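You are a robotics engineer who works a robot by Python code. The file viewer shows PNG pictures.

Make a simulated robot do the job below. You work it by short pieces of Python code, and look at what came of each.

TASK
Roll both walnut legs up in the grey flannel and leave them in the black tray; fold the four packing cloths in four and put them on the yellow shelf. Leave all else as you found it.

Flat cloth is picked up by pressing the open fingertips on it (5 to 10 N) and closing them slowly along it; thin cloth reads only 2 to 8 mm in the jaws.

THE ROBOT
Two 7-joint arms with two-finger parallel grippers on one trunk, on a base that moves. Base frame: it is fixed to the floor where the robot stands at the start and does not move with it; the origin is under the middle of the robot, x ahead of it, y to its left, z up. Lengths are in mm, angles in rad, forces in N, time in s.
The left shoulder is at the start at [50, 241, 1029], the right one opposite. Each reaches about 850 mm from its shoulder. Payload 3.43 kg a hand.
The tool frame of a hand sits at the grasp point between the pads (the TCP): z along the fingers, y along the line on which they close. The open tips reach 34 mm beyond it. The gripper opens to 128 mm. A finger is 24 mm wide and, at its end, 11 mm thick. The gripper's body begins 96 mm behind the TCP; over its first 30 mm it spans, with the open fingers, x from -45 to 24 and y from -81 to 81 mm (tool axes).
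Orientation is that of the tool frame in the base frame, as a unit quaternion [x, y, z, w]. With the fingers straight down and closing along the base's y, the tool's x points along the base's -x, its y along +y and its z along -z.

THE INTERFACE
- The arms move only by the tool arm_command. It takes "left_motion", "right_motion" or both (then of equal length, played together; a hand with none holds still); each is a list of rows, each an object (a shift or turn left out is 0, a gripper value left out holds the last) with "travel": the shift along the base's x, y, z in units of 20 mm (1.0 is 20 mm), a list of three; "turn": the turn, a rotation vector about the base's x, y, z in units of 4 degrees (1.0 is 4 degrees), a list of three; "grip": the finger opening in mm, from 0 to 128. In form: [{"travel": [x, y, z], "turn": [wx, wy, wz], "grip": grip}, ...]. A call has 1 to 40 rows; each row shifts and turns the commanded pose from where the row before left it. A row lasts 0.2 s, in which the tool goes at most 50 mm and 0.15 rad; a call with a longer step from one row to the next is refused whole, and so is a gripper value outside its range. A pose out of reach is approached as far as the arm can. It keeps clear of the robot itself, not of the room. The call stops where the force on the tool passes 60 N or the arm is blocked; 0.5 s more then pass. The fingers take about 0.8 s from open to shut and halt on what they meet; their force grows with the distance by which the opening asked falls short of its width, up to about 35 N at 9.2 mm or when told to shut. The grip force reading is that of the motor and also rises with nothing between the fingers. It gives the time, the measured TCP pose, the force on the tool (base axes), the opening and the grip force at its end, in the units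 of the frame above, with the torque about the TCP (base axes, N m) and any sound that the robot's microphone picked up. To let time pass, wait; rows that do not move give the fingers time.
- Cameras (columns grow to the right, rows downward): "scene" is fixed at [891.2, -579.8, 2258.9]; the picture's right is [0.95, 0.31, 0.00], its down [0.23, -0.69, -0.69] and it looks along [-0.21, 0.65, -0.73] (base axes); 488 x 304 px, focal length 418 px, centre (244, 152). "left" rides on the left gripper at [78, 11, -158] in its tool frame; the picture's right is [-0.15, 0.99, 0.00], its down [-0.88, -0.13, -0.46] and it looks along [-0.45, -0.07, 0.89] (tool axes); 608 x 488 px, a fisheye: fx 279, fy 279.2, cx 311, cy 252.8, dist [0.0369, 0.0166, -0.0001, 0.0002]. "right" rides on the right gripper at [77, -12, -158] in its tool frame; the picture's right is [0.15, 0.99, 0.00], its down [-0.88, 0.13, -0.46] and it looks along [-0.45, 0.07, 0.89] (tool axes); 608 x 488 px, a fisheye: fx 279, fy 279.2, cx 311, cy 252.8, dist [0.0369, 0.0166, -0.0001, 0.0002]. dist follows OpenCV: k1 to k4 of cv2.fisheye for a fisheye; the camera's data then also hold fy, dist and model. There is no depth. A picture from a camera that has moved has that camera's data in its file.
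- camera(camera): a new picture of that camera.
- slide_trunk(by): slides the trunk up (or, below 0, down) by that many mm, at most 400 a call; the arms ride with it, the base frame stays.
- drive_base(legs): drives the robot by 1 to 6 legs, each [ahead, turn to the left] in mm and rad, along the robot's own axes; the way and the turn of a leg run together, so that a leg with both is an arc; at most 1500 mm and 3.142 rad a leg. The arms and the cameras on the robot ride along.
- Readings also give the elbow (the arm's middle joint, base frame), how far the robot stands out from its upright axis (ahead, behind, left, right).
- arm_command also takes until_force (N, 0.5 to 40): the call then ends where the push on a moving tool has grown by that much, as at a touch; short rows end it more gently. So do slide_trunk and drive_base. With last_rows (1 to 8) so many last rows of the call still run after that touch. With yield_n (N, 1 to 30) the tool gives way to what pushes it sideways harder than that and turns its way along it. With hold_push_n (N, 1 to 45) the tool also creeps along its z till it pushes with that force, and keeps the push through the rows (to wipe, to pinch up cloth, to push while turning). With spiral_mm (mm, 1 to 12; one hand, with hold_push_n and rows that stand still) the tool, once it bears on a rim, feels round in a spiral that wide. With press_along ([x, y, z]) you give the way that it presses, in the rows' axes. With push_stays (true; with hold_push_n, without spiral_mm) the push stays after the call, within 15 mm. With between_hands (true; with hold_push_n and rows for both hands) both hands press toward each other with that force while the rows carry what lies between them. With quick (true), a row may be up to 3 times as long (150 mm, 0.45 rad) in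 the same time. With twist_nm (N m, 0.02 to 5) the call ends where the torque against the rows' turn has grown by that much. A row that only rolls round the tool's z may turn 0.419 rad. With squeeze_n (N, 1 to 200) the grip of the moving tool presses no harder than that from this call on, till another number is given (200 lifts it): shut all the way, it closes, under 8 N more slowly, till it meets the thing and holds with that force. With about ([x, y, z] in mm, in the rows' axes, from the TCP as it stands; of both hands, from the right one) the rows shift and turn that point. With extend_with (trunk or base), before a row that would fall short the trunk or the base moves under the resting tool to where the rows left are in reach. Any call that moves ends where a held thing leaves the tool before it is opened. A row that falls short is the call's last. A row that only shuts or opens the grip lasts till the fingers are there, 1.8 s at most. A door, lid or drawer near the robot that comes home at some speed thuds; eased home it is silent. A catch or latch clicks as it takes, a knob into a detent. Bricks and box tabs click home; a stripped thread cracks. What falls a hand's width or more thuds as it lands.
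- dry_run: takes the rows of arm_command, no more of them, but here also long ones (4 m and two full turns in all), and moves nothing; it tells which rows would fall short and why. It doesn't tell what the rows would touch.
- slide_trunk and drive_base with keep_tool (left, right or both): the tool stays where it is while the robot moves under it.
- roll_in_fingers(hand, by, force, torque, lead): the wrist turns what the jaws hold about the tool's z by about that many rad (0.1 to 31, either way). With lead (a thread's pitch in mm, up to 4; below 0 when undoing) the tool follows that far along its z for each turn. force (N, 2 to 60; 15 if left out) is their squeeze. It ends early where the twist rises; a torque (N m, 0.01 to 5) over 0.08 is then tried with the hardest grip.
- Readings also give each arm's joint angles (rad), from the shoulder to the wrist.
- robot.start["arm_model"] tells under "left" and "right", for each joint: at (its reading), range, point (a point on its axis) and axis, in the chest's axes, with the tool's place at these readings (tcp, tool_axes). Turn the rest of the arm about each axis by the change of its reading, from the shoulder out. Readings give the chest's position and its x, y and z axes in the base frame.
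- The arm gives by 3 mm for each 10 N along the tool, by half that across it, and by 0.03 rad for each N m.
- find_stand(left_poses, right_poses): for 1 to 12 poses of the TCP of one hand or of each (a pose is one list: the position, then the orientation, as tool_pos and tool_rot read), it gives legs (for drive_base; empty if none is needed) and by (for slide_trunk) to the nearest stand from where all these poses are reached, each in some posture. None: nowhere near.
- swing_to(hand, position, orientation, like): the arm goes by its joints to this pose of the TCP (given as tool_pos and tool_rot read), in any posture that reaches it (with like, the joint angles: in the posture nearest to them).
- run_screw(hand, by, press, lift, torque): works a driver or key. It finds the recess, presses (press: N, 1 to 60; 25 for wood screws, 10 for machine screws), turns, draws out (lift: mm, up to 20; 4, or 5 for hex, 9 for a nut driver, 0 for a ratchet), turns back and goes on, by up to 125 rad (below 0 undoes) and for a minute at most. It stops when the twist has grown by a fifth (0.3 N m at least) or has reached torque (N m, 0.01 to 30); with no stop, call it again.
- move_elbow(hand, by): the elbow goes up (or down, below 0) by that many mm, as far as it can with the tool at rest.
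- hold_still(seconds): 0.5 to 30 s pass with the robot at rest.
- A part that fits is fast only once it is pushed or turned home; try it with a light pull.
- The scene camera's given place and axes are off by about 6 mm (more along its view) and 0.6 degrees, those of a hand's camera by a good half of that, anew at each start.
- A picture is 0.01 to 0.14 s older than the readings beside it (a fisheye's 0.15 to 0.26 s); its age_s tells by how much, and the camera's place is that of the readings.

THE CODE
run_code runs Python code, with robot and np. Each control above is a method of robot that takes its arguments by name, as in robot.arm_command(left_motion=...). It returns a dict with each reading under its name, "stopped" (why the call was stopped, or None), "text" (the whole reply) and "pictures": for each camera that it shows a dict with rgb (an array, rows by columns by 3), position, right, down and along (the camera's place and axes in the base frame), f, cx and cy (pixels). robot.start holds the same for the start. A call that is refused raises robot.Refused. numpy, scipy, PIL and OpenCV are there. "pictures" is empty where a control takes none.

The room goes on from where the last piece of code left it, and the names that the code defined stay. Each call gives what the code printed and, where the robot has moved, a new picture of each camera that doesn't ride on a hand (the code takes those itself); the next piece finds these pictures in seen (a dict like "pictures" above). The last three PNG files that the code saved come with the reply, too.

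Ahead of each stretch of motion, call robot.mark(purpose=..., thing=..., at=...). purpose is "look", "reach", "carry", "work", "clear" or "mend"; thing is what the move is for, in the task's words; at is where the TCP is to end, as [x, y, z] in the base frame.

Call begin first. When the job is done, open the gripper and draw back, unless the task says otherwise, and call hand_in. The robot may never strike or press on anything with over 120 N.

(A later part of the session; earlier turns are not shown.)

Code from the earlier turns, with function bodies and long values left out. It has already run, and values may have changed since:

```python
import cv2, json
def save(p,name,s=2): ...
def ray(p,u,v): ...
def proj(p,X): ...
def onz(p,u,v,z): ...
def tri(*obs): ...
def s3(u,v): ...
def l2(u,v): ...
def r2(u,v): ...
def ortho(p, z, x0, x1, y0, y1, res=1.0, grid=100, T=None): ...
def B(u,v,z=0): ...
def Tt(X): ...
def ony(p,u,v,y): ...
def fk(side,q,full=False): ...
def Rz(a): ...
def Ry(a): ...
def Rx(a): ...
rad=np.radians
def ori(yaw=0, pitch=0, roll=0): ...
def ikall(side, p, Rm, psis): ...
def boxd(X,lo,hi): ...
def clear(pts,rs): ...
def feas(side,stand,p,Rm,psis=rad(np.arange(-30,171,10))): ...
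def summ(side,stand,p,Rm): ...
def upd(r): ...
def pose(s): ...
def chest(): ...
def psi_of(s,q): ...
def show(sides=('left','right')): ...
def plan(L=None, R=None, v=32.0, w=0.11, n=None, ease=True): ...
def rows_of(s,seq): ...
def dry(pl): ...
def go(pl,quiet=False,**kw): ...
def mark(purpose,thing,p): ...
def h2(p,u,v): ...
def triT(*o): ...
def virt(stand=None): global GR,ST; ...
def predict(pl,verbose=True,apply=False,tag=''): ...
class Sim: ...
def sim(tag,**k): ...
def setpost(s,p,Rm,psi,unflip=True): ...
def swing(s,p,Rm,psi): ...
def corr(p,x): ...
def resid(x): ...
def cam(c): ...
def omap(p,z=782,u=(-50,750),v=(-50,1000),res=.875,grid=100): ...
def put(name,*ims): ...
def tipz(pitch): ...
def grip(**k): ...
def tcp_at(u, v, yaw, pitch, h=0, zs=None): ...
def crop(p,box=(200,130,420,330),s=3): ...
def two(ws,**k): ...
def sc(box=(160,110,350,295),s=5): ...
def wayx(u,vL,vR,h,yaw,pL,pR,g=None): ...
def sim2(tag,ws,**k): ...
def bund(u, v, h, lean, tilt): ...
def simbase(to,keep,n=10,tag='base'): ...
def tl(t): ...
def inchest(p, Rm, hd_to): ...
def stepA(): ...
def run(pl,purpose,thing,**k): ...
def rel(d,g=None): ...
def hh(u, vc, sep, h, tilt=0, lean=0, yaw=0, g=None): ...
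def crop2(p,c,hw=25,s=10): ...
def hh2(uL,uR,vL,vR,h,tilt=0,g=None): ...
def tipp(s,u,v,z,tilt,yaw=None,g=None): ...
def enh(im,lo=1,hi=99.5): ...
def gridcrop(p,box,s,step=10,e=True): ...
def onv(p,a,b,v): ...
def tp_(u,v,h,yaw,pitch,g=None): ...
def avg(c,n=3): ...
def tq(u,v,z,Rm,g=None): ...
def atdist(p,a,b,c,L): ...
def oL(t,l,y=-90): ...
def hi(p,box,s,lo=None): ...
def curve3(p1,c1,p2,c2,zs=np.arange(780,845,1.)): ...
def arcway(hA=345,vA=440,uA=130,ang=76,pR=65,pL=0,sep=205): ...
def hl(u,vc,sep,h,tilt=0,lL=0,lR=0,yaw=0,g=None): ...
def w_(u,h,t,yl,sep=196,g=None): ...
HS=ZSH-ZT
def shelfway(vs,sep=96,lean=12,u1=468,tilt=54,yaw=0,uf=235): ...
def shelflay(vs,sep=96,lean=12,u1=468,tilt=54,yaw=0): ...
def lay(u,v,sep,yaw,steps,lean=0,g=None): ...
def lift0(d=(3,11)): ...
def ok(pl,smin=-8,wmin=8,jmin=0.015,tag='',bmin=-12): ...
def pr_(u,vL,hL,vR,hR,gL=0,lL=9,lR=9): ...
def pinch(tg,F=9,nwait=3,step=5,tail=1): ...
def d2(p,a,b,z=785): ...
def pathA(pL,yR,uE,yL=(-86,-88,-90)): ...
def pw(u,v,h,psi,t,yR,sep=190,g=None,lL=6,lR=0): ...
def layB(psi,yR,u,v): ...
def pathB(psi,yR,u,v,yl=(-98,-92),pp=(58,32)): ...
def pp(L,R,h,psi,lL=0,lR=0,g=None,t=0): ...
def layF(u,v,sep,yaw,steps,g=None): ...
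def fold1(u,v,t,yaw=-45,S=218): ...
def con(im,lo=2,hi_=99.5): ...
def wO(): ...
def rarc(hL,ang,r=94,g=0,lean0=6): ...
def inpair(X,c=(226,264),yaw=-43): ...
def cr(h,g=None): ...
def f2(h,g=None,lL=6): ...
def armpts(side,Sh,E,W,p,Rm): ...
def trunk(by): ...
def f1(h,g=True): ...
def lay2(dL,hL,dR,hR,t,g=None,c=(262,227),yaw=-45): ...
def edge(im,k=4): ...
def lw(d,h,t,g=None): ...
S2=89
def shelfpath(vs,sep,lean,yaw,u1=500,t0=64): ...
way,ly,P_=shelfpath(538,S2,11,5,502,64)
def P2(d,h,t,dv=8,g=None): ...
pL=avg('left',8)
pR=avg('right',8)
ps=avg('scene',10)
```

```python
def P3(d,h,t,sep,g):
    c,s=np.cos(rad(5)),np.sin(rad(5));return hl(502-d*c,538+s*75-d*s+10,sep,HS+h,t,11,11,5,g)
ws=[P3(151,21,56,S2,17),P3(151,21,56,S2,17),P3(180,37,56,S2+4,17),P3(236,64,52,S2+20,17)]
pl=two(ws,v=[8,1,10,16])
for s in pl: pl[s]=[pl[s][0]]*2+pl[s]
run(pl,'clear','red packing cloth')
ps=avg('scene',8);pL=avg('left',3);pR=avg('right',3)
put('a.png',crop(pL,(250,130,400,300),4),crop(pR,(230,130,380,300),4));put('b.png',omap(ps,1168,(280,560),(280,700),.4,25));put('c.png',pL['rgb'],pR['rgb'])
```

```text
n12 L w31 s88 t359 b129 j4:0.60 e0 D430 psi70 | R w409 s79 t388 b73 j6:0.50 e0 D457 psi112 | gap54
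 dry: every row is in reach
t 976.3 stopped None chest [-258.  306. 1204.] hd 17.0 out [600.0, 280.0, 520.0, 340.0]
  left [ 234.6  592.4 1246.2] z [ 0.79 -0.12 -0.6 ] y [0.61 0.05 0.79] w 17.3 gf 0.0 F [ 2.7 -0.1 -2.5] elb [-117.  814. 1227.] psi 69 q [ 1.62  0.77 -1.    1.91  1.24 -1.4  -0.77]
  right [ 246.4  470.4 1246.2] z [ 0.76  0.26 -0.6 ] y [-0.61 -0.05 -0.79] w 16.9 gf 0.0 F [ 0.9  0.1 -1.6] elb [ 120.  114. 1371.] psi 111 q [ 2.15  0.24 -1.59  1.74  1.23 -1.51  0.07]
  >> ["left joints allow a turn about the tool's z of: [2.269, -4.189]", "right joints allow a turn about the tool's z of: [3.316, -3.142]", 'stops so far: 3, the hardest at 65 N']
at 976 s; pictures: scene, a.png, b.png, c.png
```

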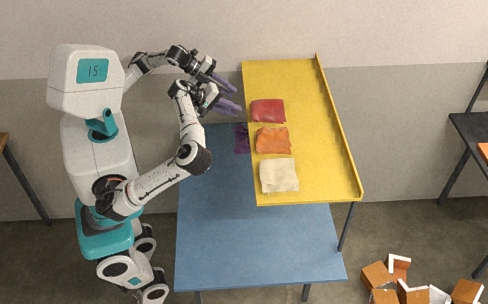

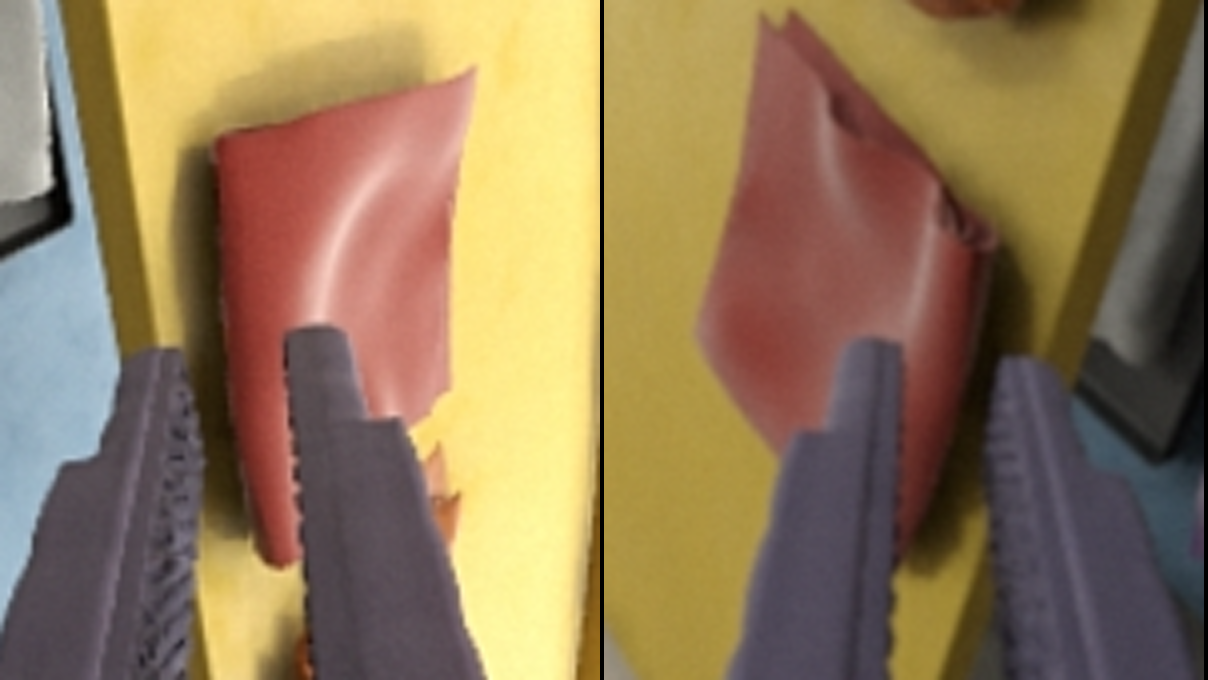

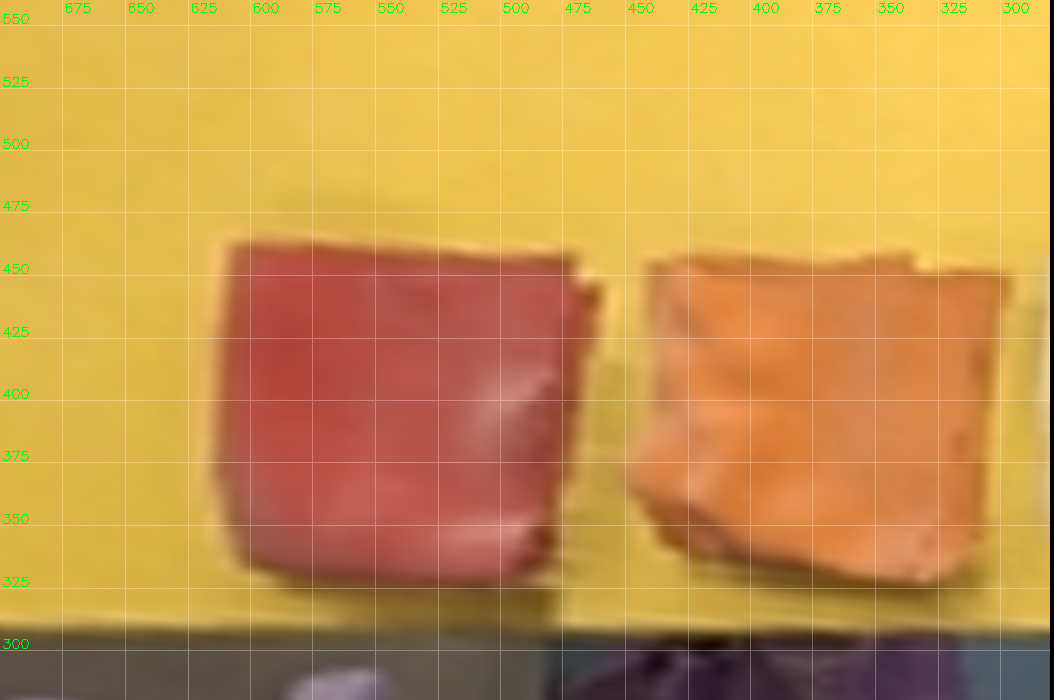

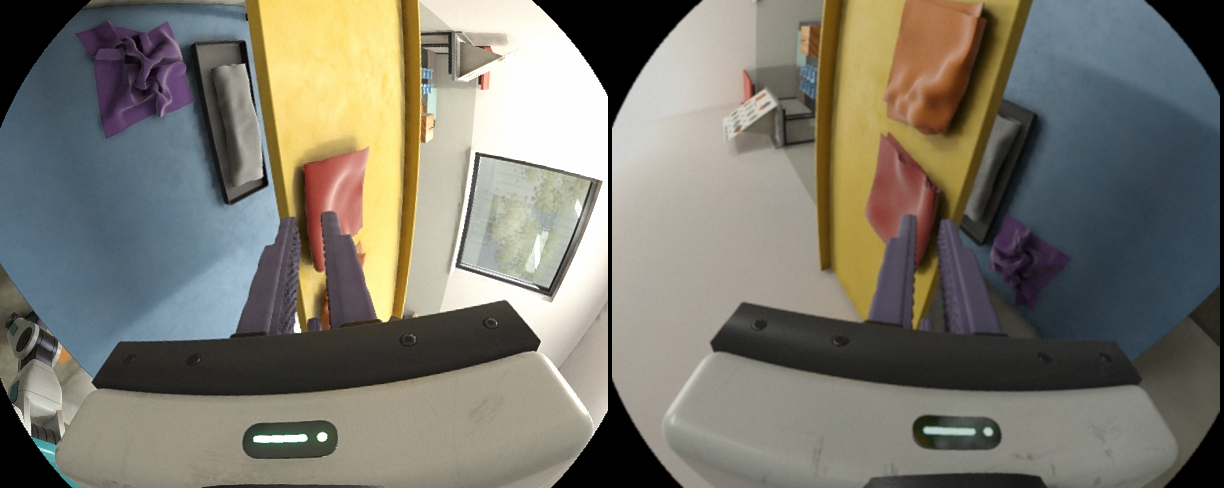

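```python
pL=avg('left',6)
put('a.png',omap(pL,784,(220,520),(630,910),.33,25))
```

```text
at 976 s; pictures: a.png
```

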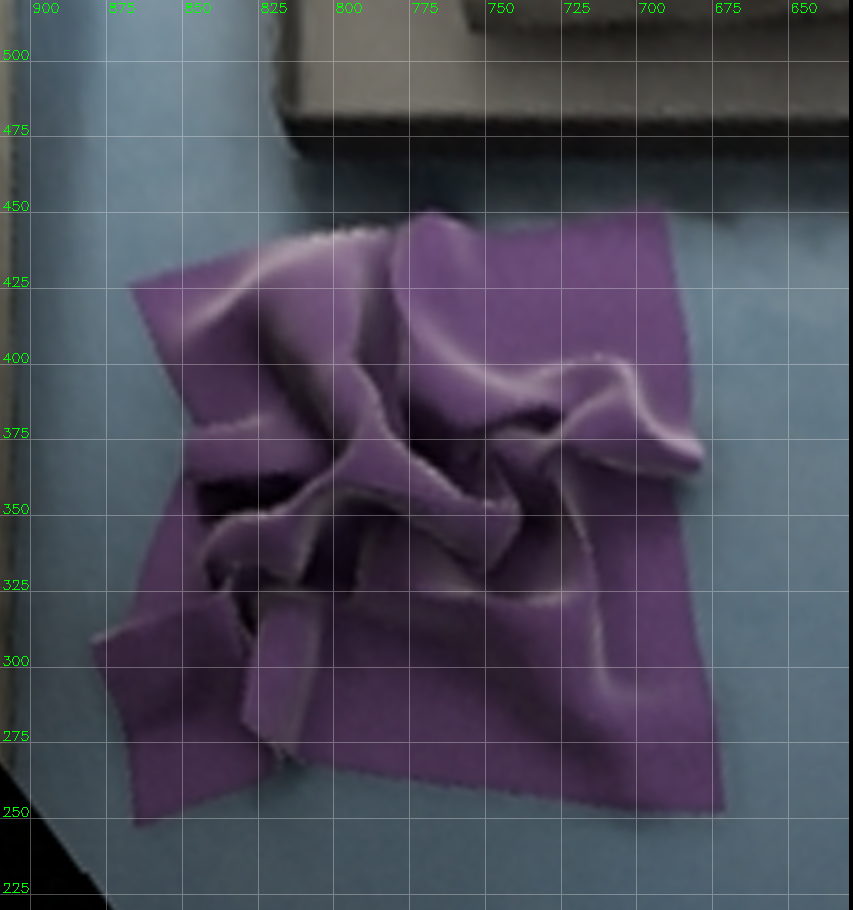

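```python
L=[(tp_(236,600,370,-90,2)[0],Rz(rad(5))@Ry(-rad(34))@ori(-90,0),24),(tp_(236,640,200,-95,-14)[0],Ry(-rad(14))@ori(-95,-14),40),tp_(270,680,75,-98,-20,40),tp_(279,692,42,-98,-21,40)]
R=[hl(225,500,130,385,34,8,8,10,24)[1],hl(205,360,130,290,16,8,8,18,36)[1],tp_(205,170,190,113,8,40),tp_(205,120,170,113,8,40)]
pl=plan(L,R,v=[24,28,24,14])
run(pl,'reach','purple packing cloth')
pL=avg('left',4)
put('a.png',pL['rgb']);put('b.png',omap(pL,782.5,(230,370),(640,780),.2,10))
```

```text
n22 L w35 s4 t140 b82 j6:0.32 e0 D563 psi88 | R w429 s15 t281 b75 j4:0.47 e0 D422 psi91 | gap77
 dry: every row is in reach
t 981.2 stopped None chest [-258.  306. 1205.] hd 17.0 out [680.0, 280.0, 360.0, 600.0]
  left [278.  680.1 854.7] z [ 0.05  0.35 -0.93] y [ 0.99 -0.15 -0.01] w 40.0 gf 0.1 F [0.6 0.5 0.9] elb [ -12.  690. 1133.] psi 87 q [ 1.33  0.24 -1.57  0.91  1.07 -1.49 -1.28]
  right [206.8 115.9 985.2] z [-0.06  0.13 -0.99] y [-0.92 -0.39  0.  ] w 40.0 gf 0.1 F [ 0.9  0.5 -0.9] elb [  46. -159. 1215.] psi 91 q [ 1.68  1.29 -1.65  2.01  1.72 -1.5  -0.96]
  >> ["left joints allow a turn about the tool's z of: [1.745, -4.887]", "right joints allow a turn about the tool's z of: [3.84, -1.92]", 'stops so far: 3, the hardest at 65 N']
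at 981 s; pictures: scene, a.png, b.png
```

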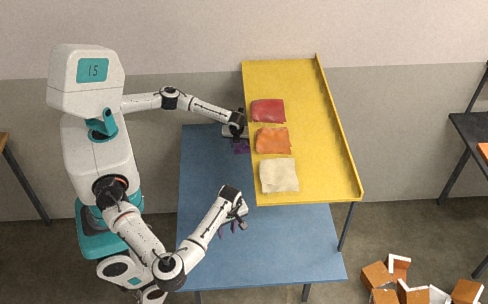

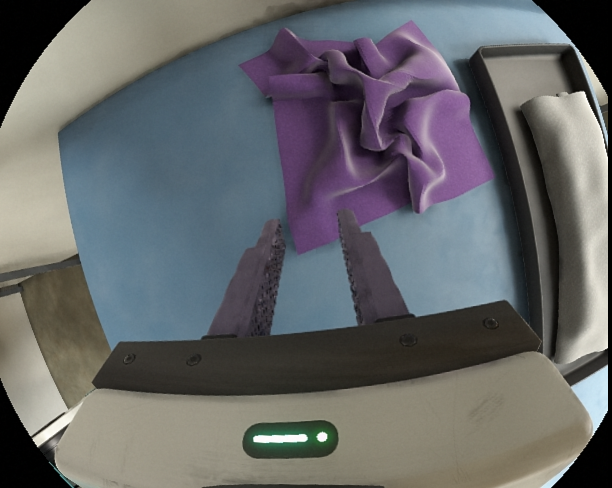

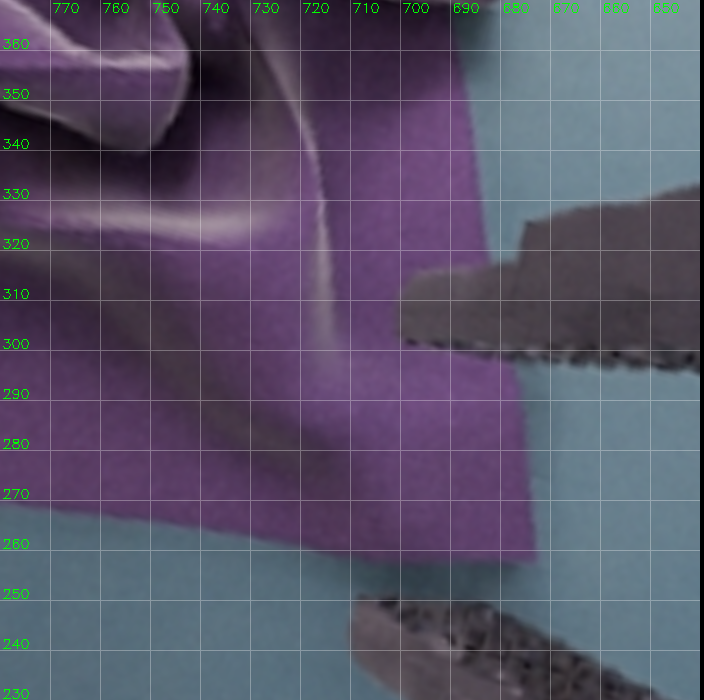

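```python
run(plan([tp_(286,700,14,-96,-21,41)],v=10),'reach','purple packing cloth',quiet=True)
pinch({'left':tp_(286,700,5,-96,-21)[0]},F=10)
pL=cam('left');put('a.png',crop(pL,(200,100,460,300),3))
```

```text
n5 L w157 s23 t112 b73 j6:0.52 e0 D581 psi87 | gap366
 dry: every row is in reach
t 995.8 stopped None chest [-259.  305. 1205.] hd 17.0 out [690.0, 280.0, 330.0, 600.0]
  left [286.2 688.2 817.5] z [ 0.05  0.36 -0.93] y [ 1.   -0.1   0.01] w 2.5 gf 11.1 F [0.8 0.2 9.5] elb [  -7.  666. 1113.] psi 86 q [ 1.27  0.16 -1.56  0.73  1.02 -1.4  -1.3 ]
  >> ["left joints allow a turn about the tool's z of: [1.745, -4.538]", 'stops so far: 3, the hardest at 65 N']
at 996 s; pictures: scene, a.png
```

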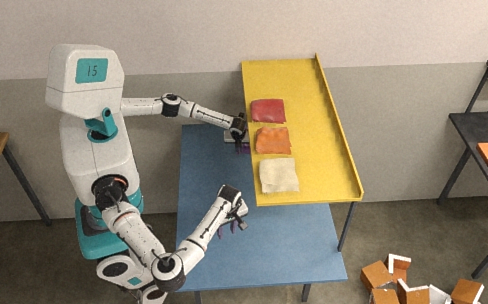

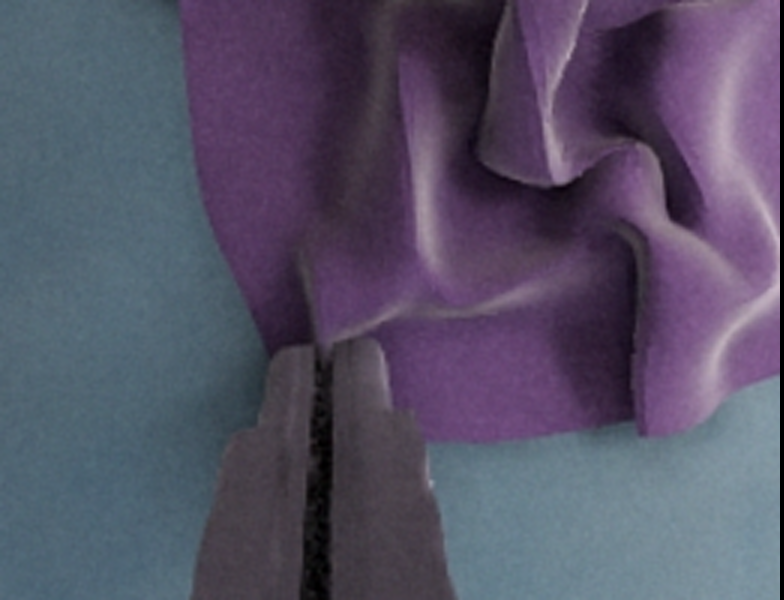

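```python
p,Rm=pose('left')
L=[(p+[0,0,3],Rm,0),(p+[-1,-3,11],Rm,0),tp_(262,645,24,-92,-19,0),tp_(200,460,24,-78,-12,0),tp_(158,335,22,-70,-4,0),tp_(138,278,18,-67,0,0)]
run(plan(L,v=[3,6,16,26,26,18]),'carry','purple packing cloth')
ps=avg('scene',4);pL=avg('left',3);pR=avg('right',3)
put('a.png',pL['rgb'],pR['rgb']);put('b.png',omap(pL,784,(0,400),(220,640),.7,50),omap(ps,784,(0,400),(220,640),.7,50))
```

```text
n24 L w169 s36 t102 b11 j2:0.18 e0 D584 psi62 | gap98
 dry: every row is in reach
t 1001.6 stopped None chest [-258.  306. 1206.] hd 17.0 out [460.0, 280.0, 300.0, 600.0]
  left [136.4 278.9 825.2] z [-0.01 -0.01 -1.  ] y [ 0.92  0.38 -0.01] w 2.5 gf 10.6 F [0.6 0.9 0.1] elb [  -8.  544. 1058.] psi 62 q [ 1.04 -0.22 -1.45  1.24  1.02 -1.61 -0.06]
  >> ["left joints allow a turn about the tool's z of: [2.967, -1.047]", 'stops so far: 3, the hardest at 65 N']
at 1002 s; pictures: scene, a.png, b.png
```

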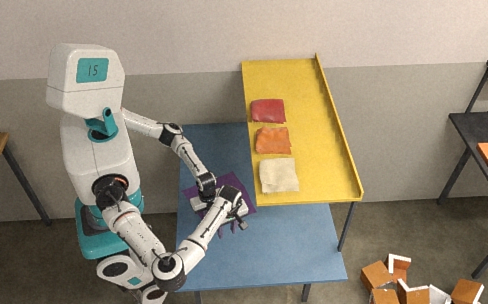

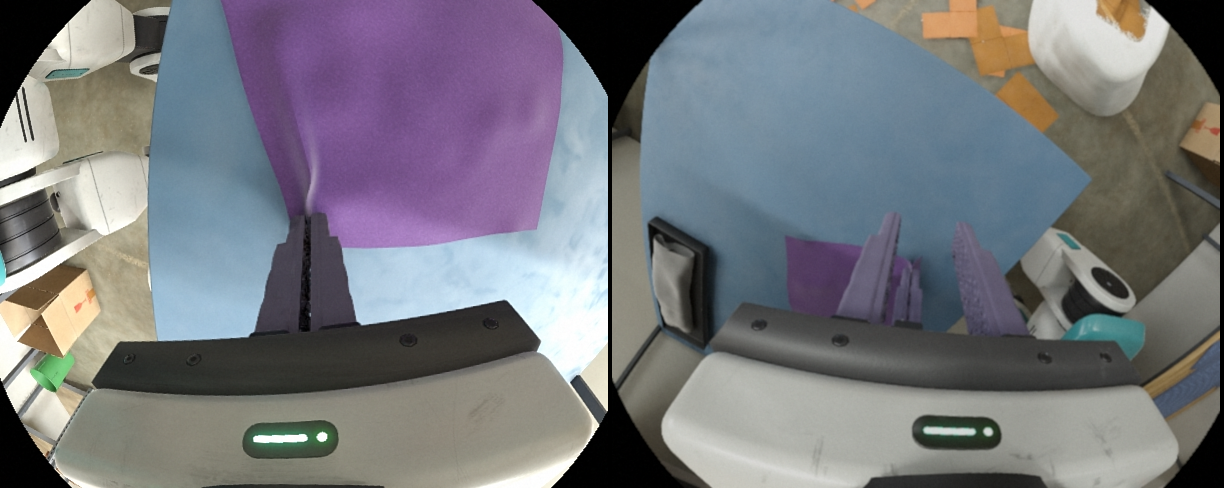

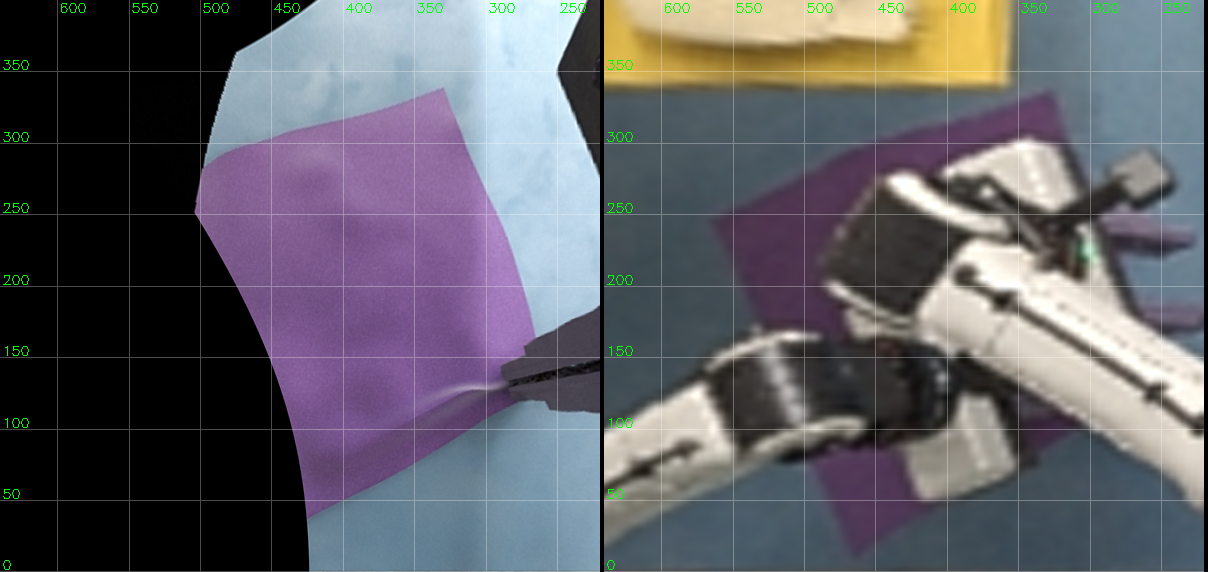

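```python
L=[tp_(138,278,17,-67,0,26),tp_(137,284,50,-67,1,26),tp_(138,400,78,-68,4,40),tp_(141,503,72,-68,4,40)]
R=[tp_(205,120,170,113,8,40),tp_(206,124,166,113,8,40),tp_(218,220,112,112,6,40),tp_(222,300,72,112,4,40)]
pl=plan(L,R,v=[6,12,26,20])
for s in pl: pl[s]=[pl[s][0]]*1+pl[s]
run(pl,'reach','purple packing cloth')
pL=avg('left',3);pR=avg('right',3);ps=cam('scene')
def rmap(p,z,c,yaw,a,b,res=.3,grid=25):
    # map in a frame turned by yaw about c: a ahead, b to the left
    A=np.arange(a[1],a[0],-res);Bv=np.arange(b[1],b[0],-res);aa,bb=np.meshgrid(A,Bv,indexing='ij');cs,sn=np.cos(rad(yaw)),np.sin(rad(yaw))
    R_=320;im=omap(p,z,(c[0]-R_,c[0]+R_),(c[1]-R_,c[1]+R_),.3,100000)
    u=aa*cs-bb*sn;v=aa*sn+bb*cs
    o=cv2.remap(im,((R_-v)/.3).astype(np.float32),((R_-u)/.3).astype(np.float32),cv2.INTER_LINEAR)
    for x in range(-(-a[0]//grid)*grid,a[1],grid):
        y=int((a[1]-x)/res);o[y]=(o[y]*.6+100).astype(np.uint8);cv2.putText(o,str(x),(0,y-2),0,.45,(0,255,0),1)
    for x in range(-(-b[0]//grid)*grid+grid,b[1],grid):
        y=int((b[1]-x)/res);o[:,y]=(o[:,y]*.6+100).astype(np.uint8);cv2.putText(o,str(x),(y+2,12),0,.45,(0,255,0),1)
    return o
C0=(180,400)
put('a.png',pL['rgb'],pR['rgb']);put('b.png',rmap(pL,782,C0,22,(-160,160),(10,160),.33),rmap(pR,782,C0,22,(-160,160),(-160,-10),.33))
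```

```text
n17 L w106 s120 t123 b11 j2:0.17 e0 D519 psi67 | R w560 s22 t183 b129 j4:0.50 e0 D425 psi96 | gap99
 dry: every row is in reach
t 1005.4 stopped None chest [-258.  306. 1205.] hd 17.0 out [530.0, 280.0, 420.0, 480.0]
  left [140.1 504.9 887.3] z [ 0.03 -0.07 -1.  ] y [0.93 0.37 0.  ] w 39.6 gf 0.1 F [ 1.2  0.1 -1.3] elb [ -68.  740. 1079.] psi 67 q [ 1.09  0.45 -1.24  1.74  1.18 -1.67 -0.3 ]
  right [223.3 298.2 886.4] z [-0.03  0.06 -1.  ] y [-0.93 -0.37  0.  ] w 40.0 gf 0.0 F [ 0.3 -0.7 -0.2] elb [ 1.560e+02 -1.000e+00  1.181e+03] psi 95 q [ 1.49  0.66 -1.73  1.73  1.52 -1.32 -0.58]
  >> ["left joints allow a turn about the tool's z of: [2.793, -3.491]", "right joints allow a turn about the tool's z of: [3.491, -2.443]", 'stops so far: 3, the hardest at 65 N']
at 1005 s; pictures: scene, a.png, b.png
```

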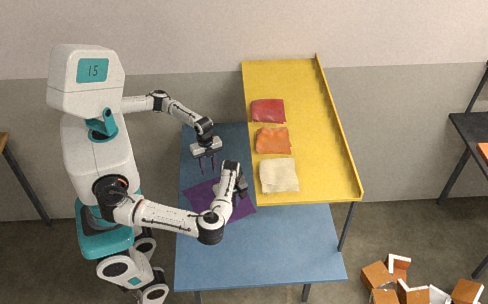

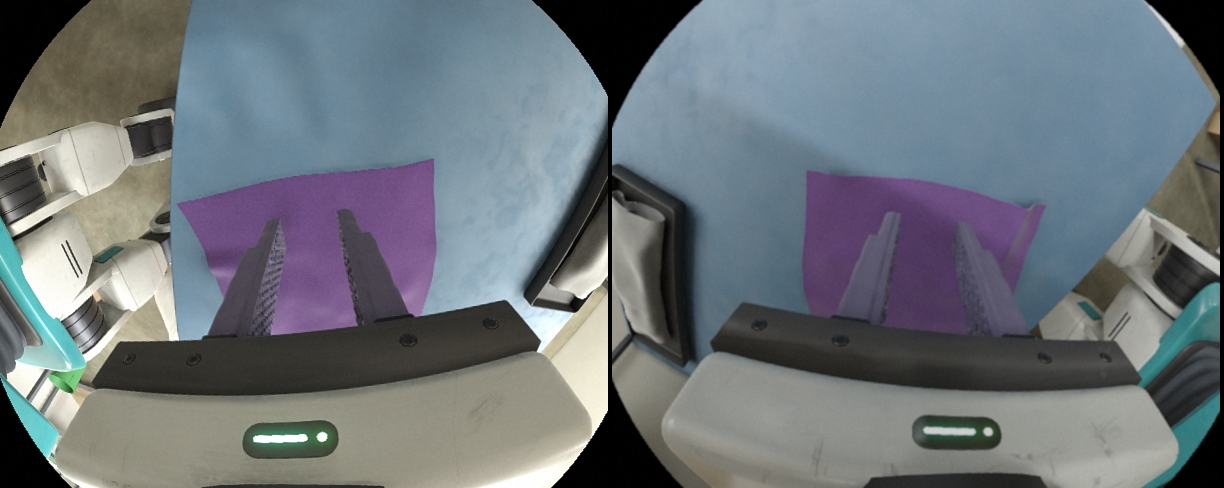

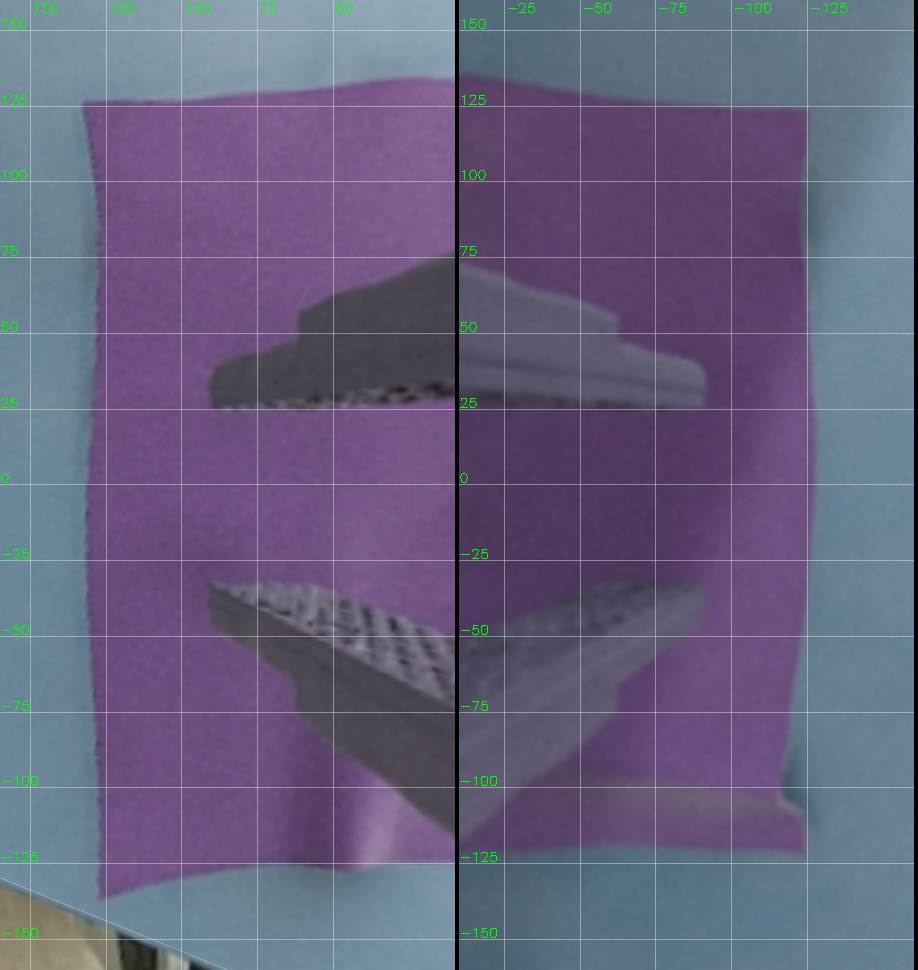

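```python
def ab(a,b,c=C0,yaw=22):return tuple(np.array(c)+Rz(rad(yaw))[:2,:2]@[a,b])
Lp,Rp=ab(8.5,112),ab(5.5,-109)
run(two([pp(Lp,Rp,30,22,4,4,41),pp(Lp,Rp,11,22,4,4,41)],v=[16,9]),'reach','purple packing cloth',quiet=True)
t=pp(Lp,Rp,2,22,4,4)
pinch({'left':t[0][0],'right':t[1][0]},F=10)
pL=avg('left',3);pR=avg('right',3)
put('a.png',crop(pL,(170,120,470,340),2),crop(pR,(170,120,470,340),2));put('b.png',rmap(pL,782,C0,22,(-140,140),(30,160),.3),rmap(pR,782,C0,22,(-140,140),(-160,-30),.3))
```

```text
n7 L w106 s120 t122 b100 j6:0.35 e0 D444 psi68 | R w559 s25 t122 b125 j6:0.70 e0 D444 psi96 | gap145
 dry: every row is in reach
t 1016.1 stopped None chest [-260.  305. 1206.] hd 17.0 out [530.0, 280.0, 420.0, 470.0]
  left [145.8 508.3 816.4] z [ 0.03 -0.06 -1.  ] y [0.92 0.38 0.01] w 0.0 gf 27.0 F [ 0.8  1.3 10.6] elb [ -79.  730. 1051.] psi 68 q [ 0.99  0.43 -1.3   1.63  1.07 -1.54 -0.36]
  right [226.8 300.  816.2] z [-0.02  0.07 -1.  ] y [-0.93 -0.38 -0.01] w 4.0 gf 4.6 F [ 0.1 -0.1  9.1] elb [ 154.   10. 1148.] psi 96 q [ 1.37  0.61 -1.78  1.63  1.41 -1.2  -0.6 ]
  >> ["left joints allow a turn about the tool's z of: [2.618, -4.189]", "right joints allow a turn about the tool's z of: [3.665, -2.269]", 'stops so far: 3, the hardest at 65 N']
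at 1016 s; pictures: scene, a.png, b.png
```

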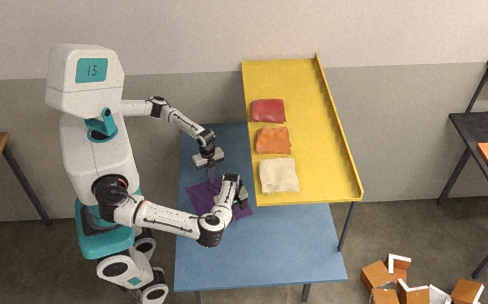

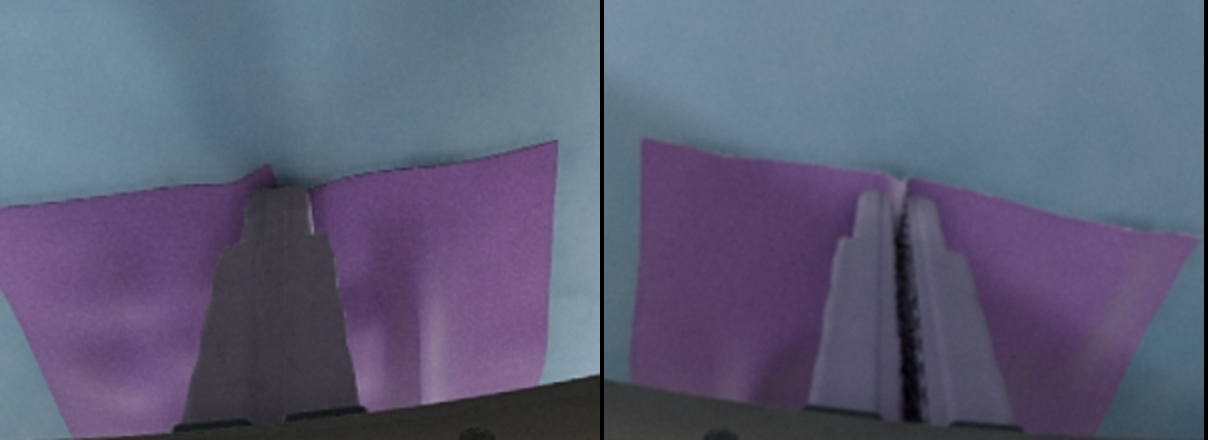

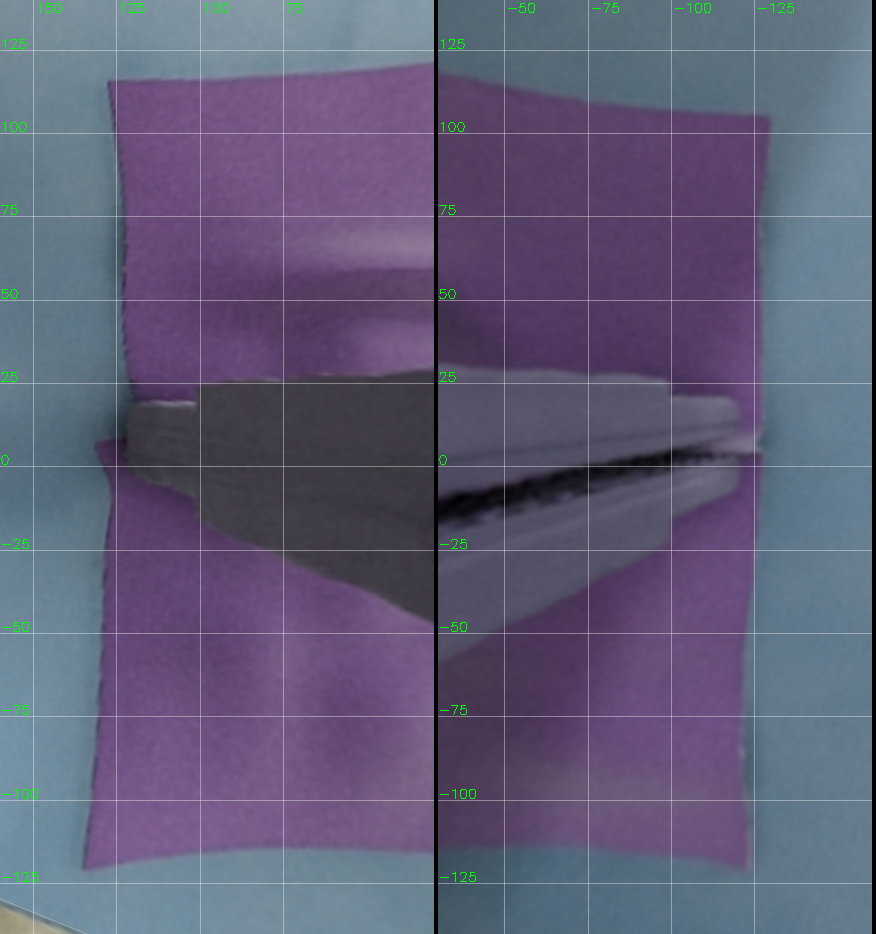

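```python
p,Rm=pose('left')
run(plan([(p+[0,0,12],Rm,0),(p+[0,0,30],Rm,46),(p+[0,0,32],Rm,46)],v=[6,8,2]),'mend','purple packing cloth')
pL=avg('left',4)
put('a.png',crop(pL,(170,120,470,340),3));put('b.png',rmap(pL,782,C0,22,(-140,140),(30,160),.3))
```

```text
n7 L w111 s123 t115 b98 j6:0.41 e0 D448 psi67 | gap145
 dry: every row is in reach
t 1017.9 stopped None chest [-259.  306. 1206.] hd 17.0 out [530.0, 280.0, 420.0, 470.0]
  left [144.2 508.8 843.1] z [ 0.03 -0.06 -1.  ] y [0.92 0.38 0.  ] w 46.4 gf 0.0 F [ 1.7  0.  -0.7] elb [ -75.  733. 1061.] psi 67 q [ 1.03  0.44 -1.27  1.67  1.11 -1.6  -0.34]
  >> ["left joints allow a turn about the tool's z of: [2.618, -3.665]", 'stops so far: 3, the hardest at 65 N']
at 1018 s; pictures: scene, a.png, b.png
```

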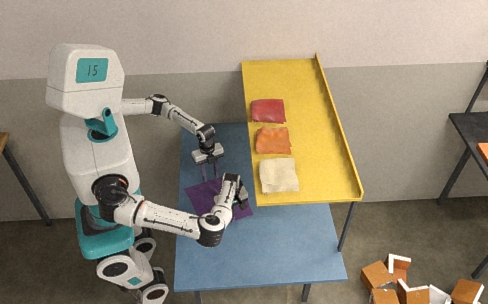

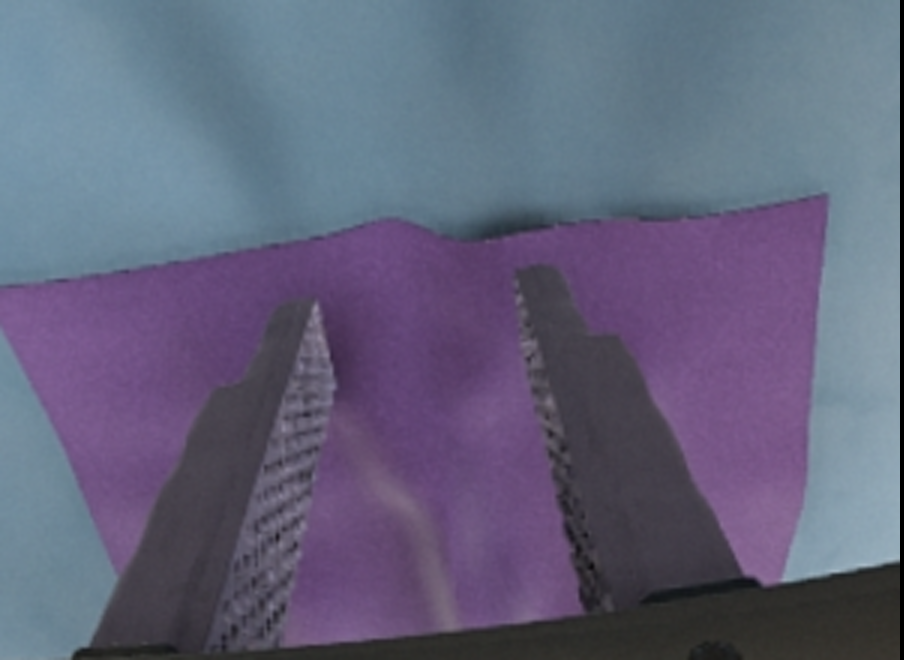

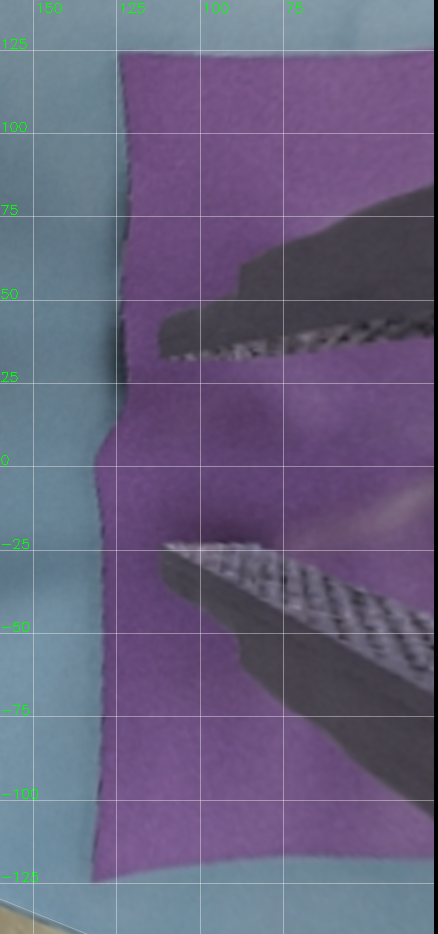

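```python
Lp=ab(13,107)
run(plan([pp(Lp,Rp,12,22,4,4,47)[0]],v=9),'mend','purple packing cloth',quiet=True)
pinch({'left':pp(Lp,Rp,2,22,4,4)[0][0]},F=9)
pL=avg('left',3)
put('a.png',crop(pL,(170,120,470,340),3));put('b.png',rmap(pL,782,C0,22,(-140,140),(30,160),.3))
```

```text
n4 L w113 s125 t123 b97 j6:0.42 e0 D451 psi67 | gap141
 dry: every row is in reach
t 1033.0 stopped None chest [-260.  305. 1206.] hd 17.0 out [530.0, 280.0, 420.0, 470.0]
  left [151.8 506.  816.4] z [ 0.03 -0.07 -1.  ] y [0.93 0.37 0.  ] w 4.3 gf 5.2 F [1.7 1.5 8.9] elb [ -76.  726. 1051.] psi 67 q [ 0.99  0.42 -1.29  1.6   1.07 -1.53 -0.39]
  >> ["left joints allow a turn about the tool's z of: [2.618, -4.189]", 'stops so far: 3, the hardest at 65 N']
at 1033 s; pictures: scene, a.png, b.png
```

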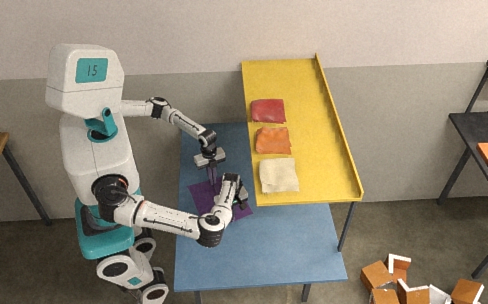

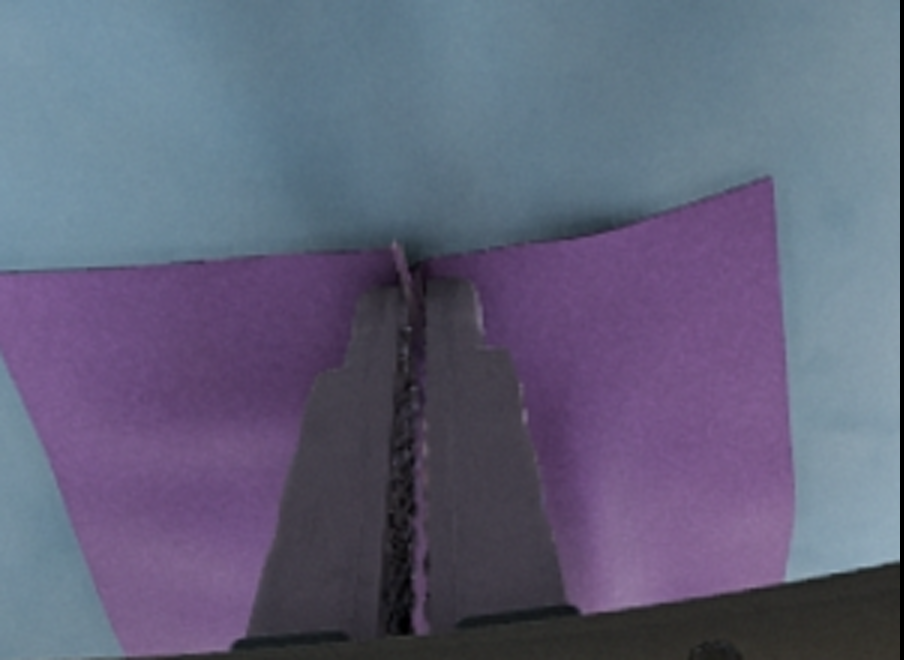

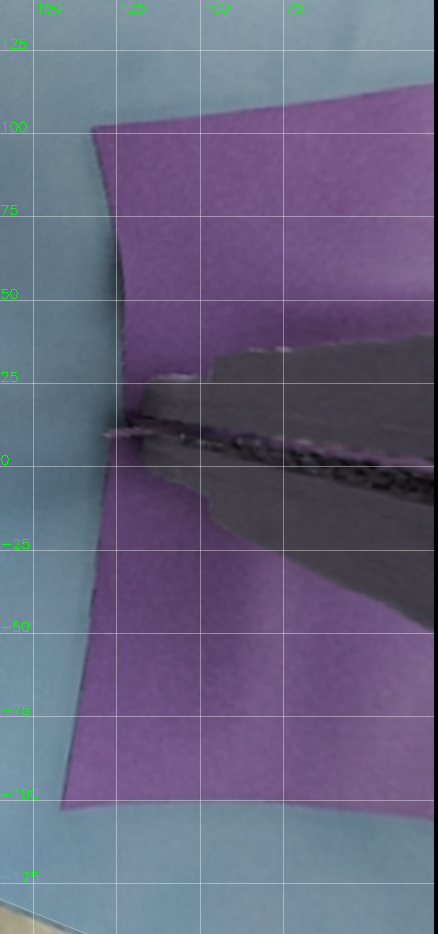

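```python
S=217;c0=(np.array(Lp)+Rp)/2;CL=(286,348);YL=-22
ws=lift0()+[hl(*c0,S,55,1,3,3,20,0),hl(c0[0]-4,c0[1],S,130,10,2,2,18,0),hl(215,385,S,156,24,0,0,0,0),hl(*CL,S,146,38,0,0,YL,0)]
pl=two(ws,v=[3,6,14,20,22,20])
with Sim():
    predict(pl,apply=True)
    predict(two(lay(*CL,S,YL,[(3,127,38),(40,113,35),(74,99,32),(116,64,30),(156,30,29),(176,16,29)]),v=18),apply=True,tag='lay')
run(pl,'work','purple packing cloth')
pL=avg('left',3);pR=avg('right',3);ps=avg('scene',4)
put('a.png',gridcrop(pL,(200,130,400,280),3,20,False),gridcrop(pR,(240,130,440,280),3,20,False));put('b.png',gridcrop(ps,(200,160,280,240),12,5,False))
```

```text
n21 L w101 s31 t114 b94 j6:0.25 e0 D461 psi70 | R w553 s34 t113 b111 j6:0.23 e0 D447 psi99 | gap113
 lay      n14 L w52 s40 t82 b93 j4:0.53 e0 D462 psi76 | R w501 s70 t85 b10 j6:0.18 e0 D339 psi87 | gap113
          n21 L w101 s31 t114 b94 j6:0.25 e0 D461 psi70 | R w553 s34 t113 b111 j6:0.23 e0 D447 psi99 | gap113
 dry: every row is in reach
t 1037.6 stopped None chest [-258.  306. 1205.] hd 17.0 out [620.0, 280.0, 400.0, 460.0]
  left [307.6 456.7 947.7] z [ 0.56 -0.23 -0.79] y [ 0.74 -0.3   0.61] w 2.9 gf 34.7 F [-0.9 -1.1 -0.5] elb [ -40.  718. 1101.] psi 70 q [ 1.19  0.35 -1.28  1.56  0.92 -1.13 -1.08]
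  right [226.5 254.5 947.8] z [ 0.57 -0.23 -0.79] y [-0.73  0.3  -0.61] w 2.5 gf 34.8 F [-1.2  1.8  0.8] elb [ 164.   25. 1204.] psi 98 q [ 1.59  0.57 -1.84  2.14  0.94 -1.78  0.71]
  >> ["left joints allow a turn about the tool's z of: [2.618, -4.538]", "right joints allow a turn about the tool's z of: [2.443, -4.014]", 'stops so far: 3, the hardest at 65 N']
at 1038 s; pictures: scene, a.png, b.png
```

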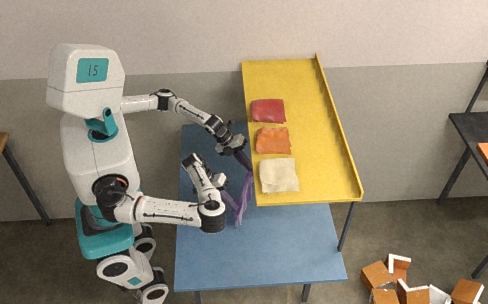

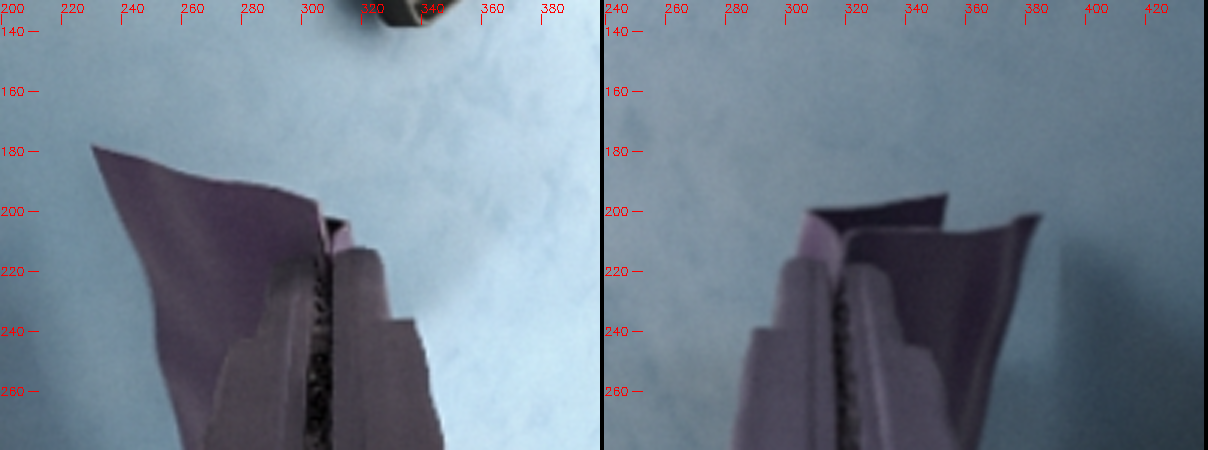

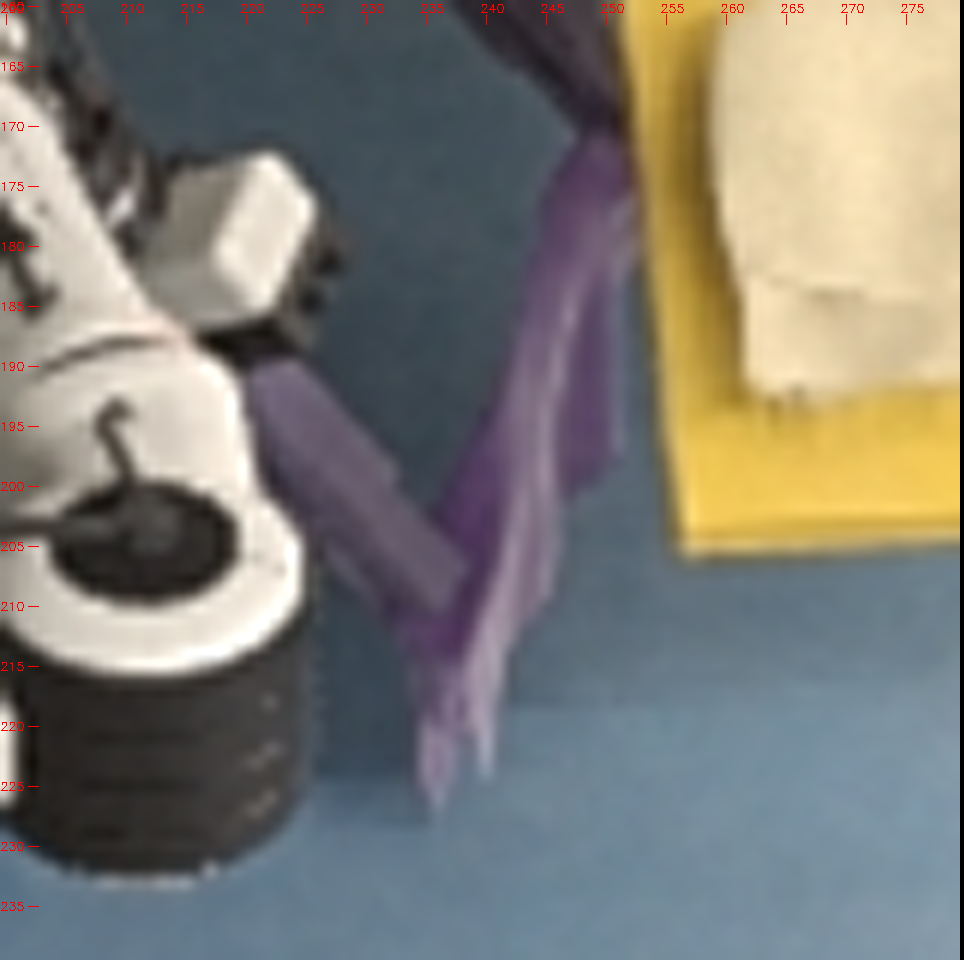

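```python
S=218
run(two(lay(*CL,S,YL,[(3,127,38),(40,113,35),(74,99,32),(116,64,30),(156,30,29),(176,16,29)]),v=[14,18,22,22,20,10]),'work','purple packing cloth')
pL=avg('left',6);pR=avg('right',10);ps=avg('scene',4)
put('a.png',edge(crop(pL,(260,110,480,330),2.7),3),edge(crop(pR,(160,110,380,330),2.7),3));put('b.png',omap(ps,784,(20,360),(220,560),.5,50))
```

```text
n14 L w52 s43 t82 b93 j4:0.53 e0 D462 psi76 | R w501 s69 t85 b9 j6:0.16 e0 D337 psi86 | gap114
 dry: every row is in reach
t 1041.7 stopped None chest [-258.  306. 1205.] hd 17.0 out [480.0, 280.0, 500.0, 340.0]
  left [147.4 521.  827.1] z [ 0.45 -0.18 -0.87] y [ 0.81 -0.32  0.49] w 2.9 gf 34.9 F [ 1.  -1.9 -1.8] elb [-150.  795. 1063.] psi 76 q [ 0.93  0.74 -1.41  2.    0.74 -1.08 -0.93]
  right [ 65.9 318.9 827.5] z [ 0.45 -0.18 -0.87] y [-0.81  0.33 -0.49] w 2.5 gf 34.8 F [-0.5  0.4  0.6] elb [ 151.  143. 1110.] psi 89 q [ 1.28  0.17 -1.98  2.11  0.88 -1.81  1.16]
  >> ["left joints allow a turn about the tool's z of: [2.967, -4.712]", "right joints allow a turn about the tool's z of: [1.92, -4.363]", 'stops so far: 3, the hardest at 65 N']
at 1042 s; pictures: scene, a.png, b.png
```

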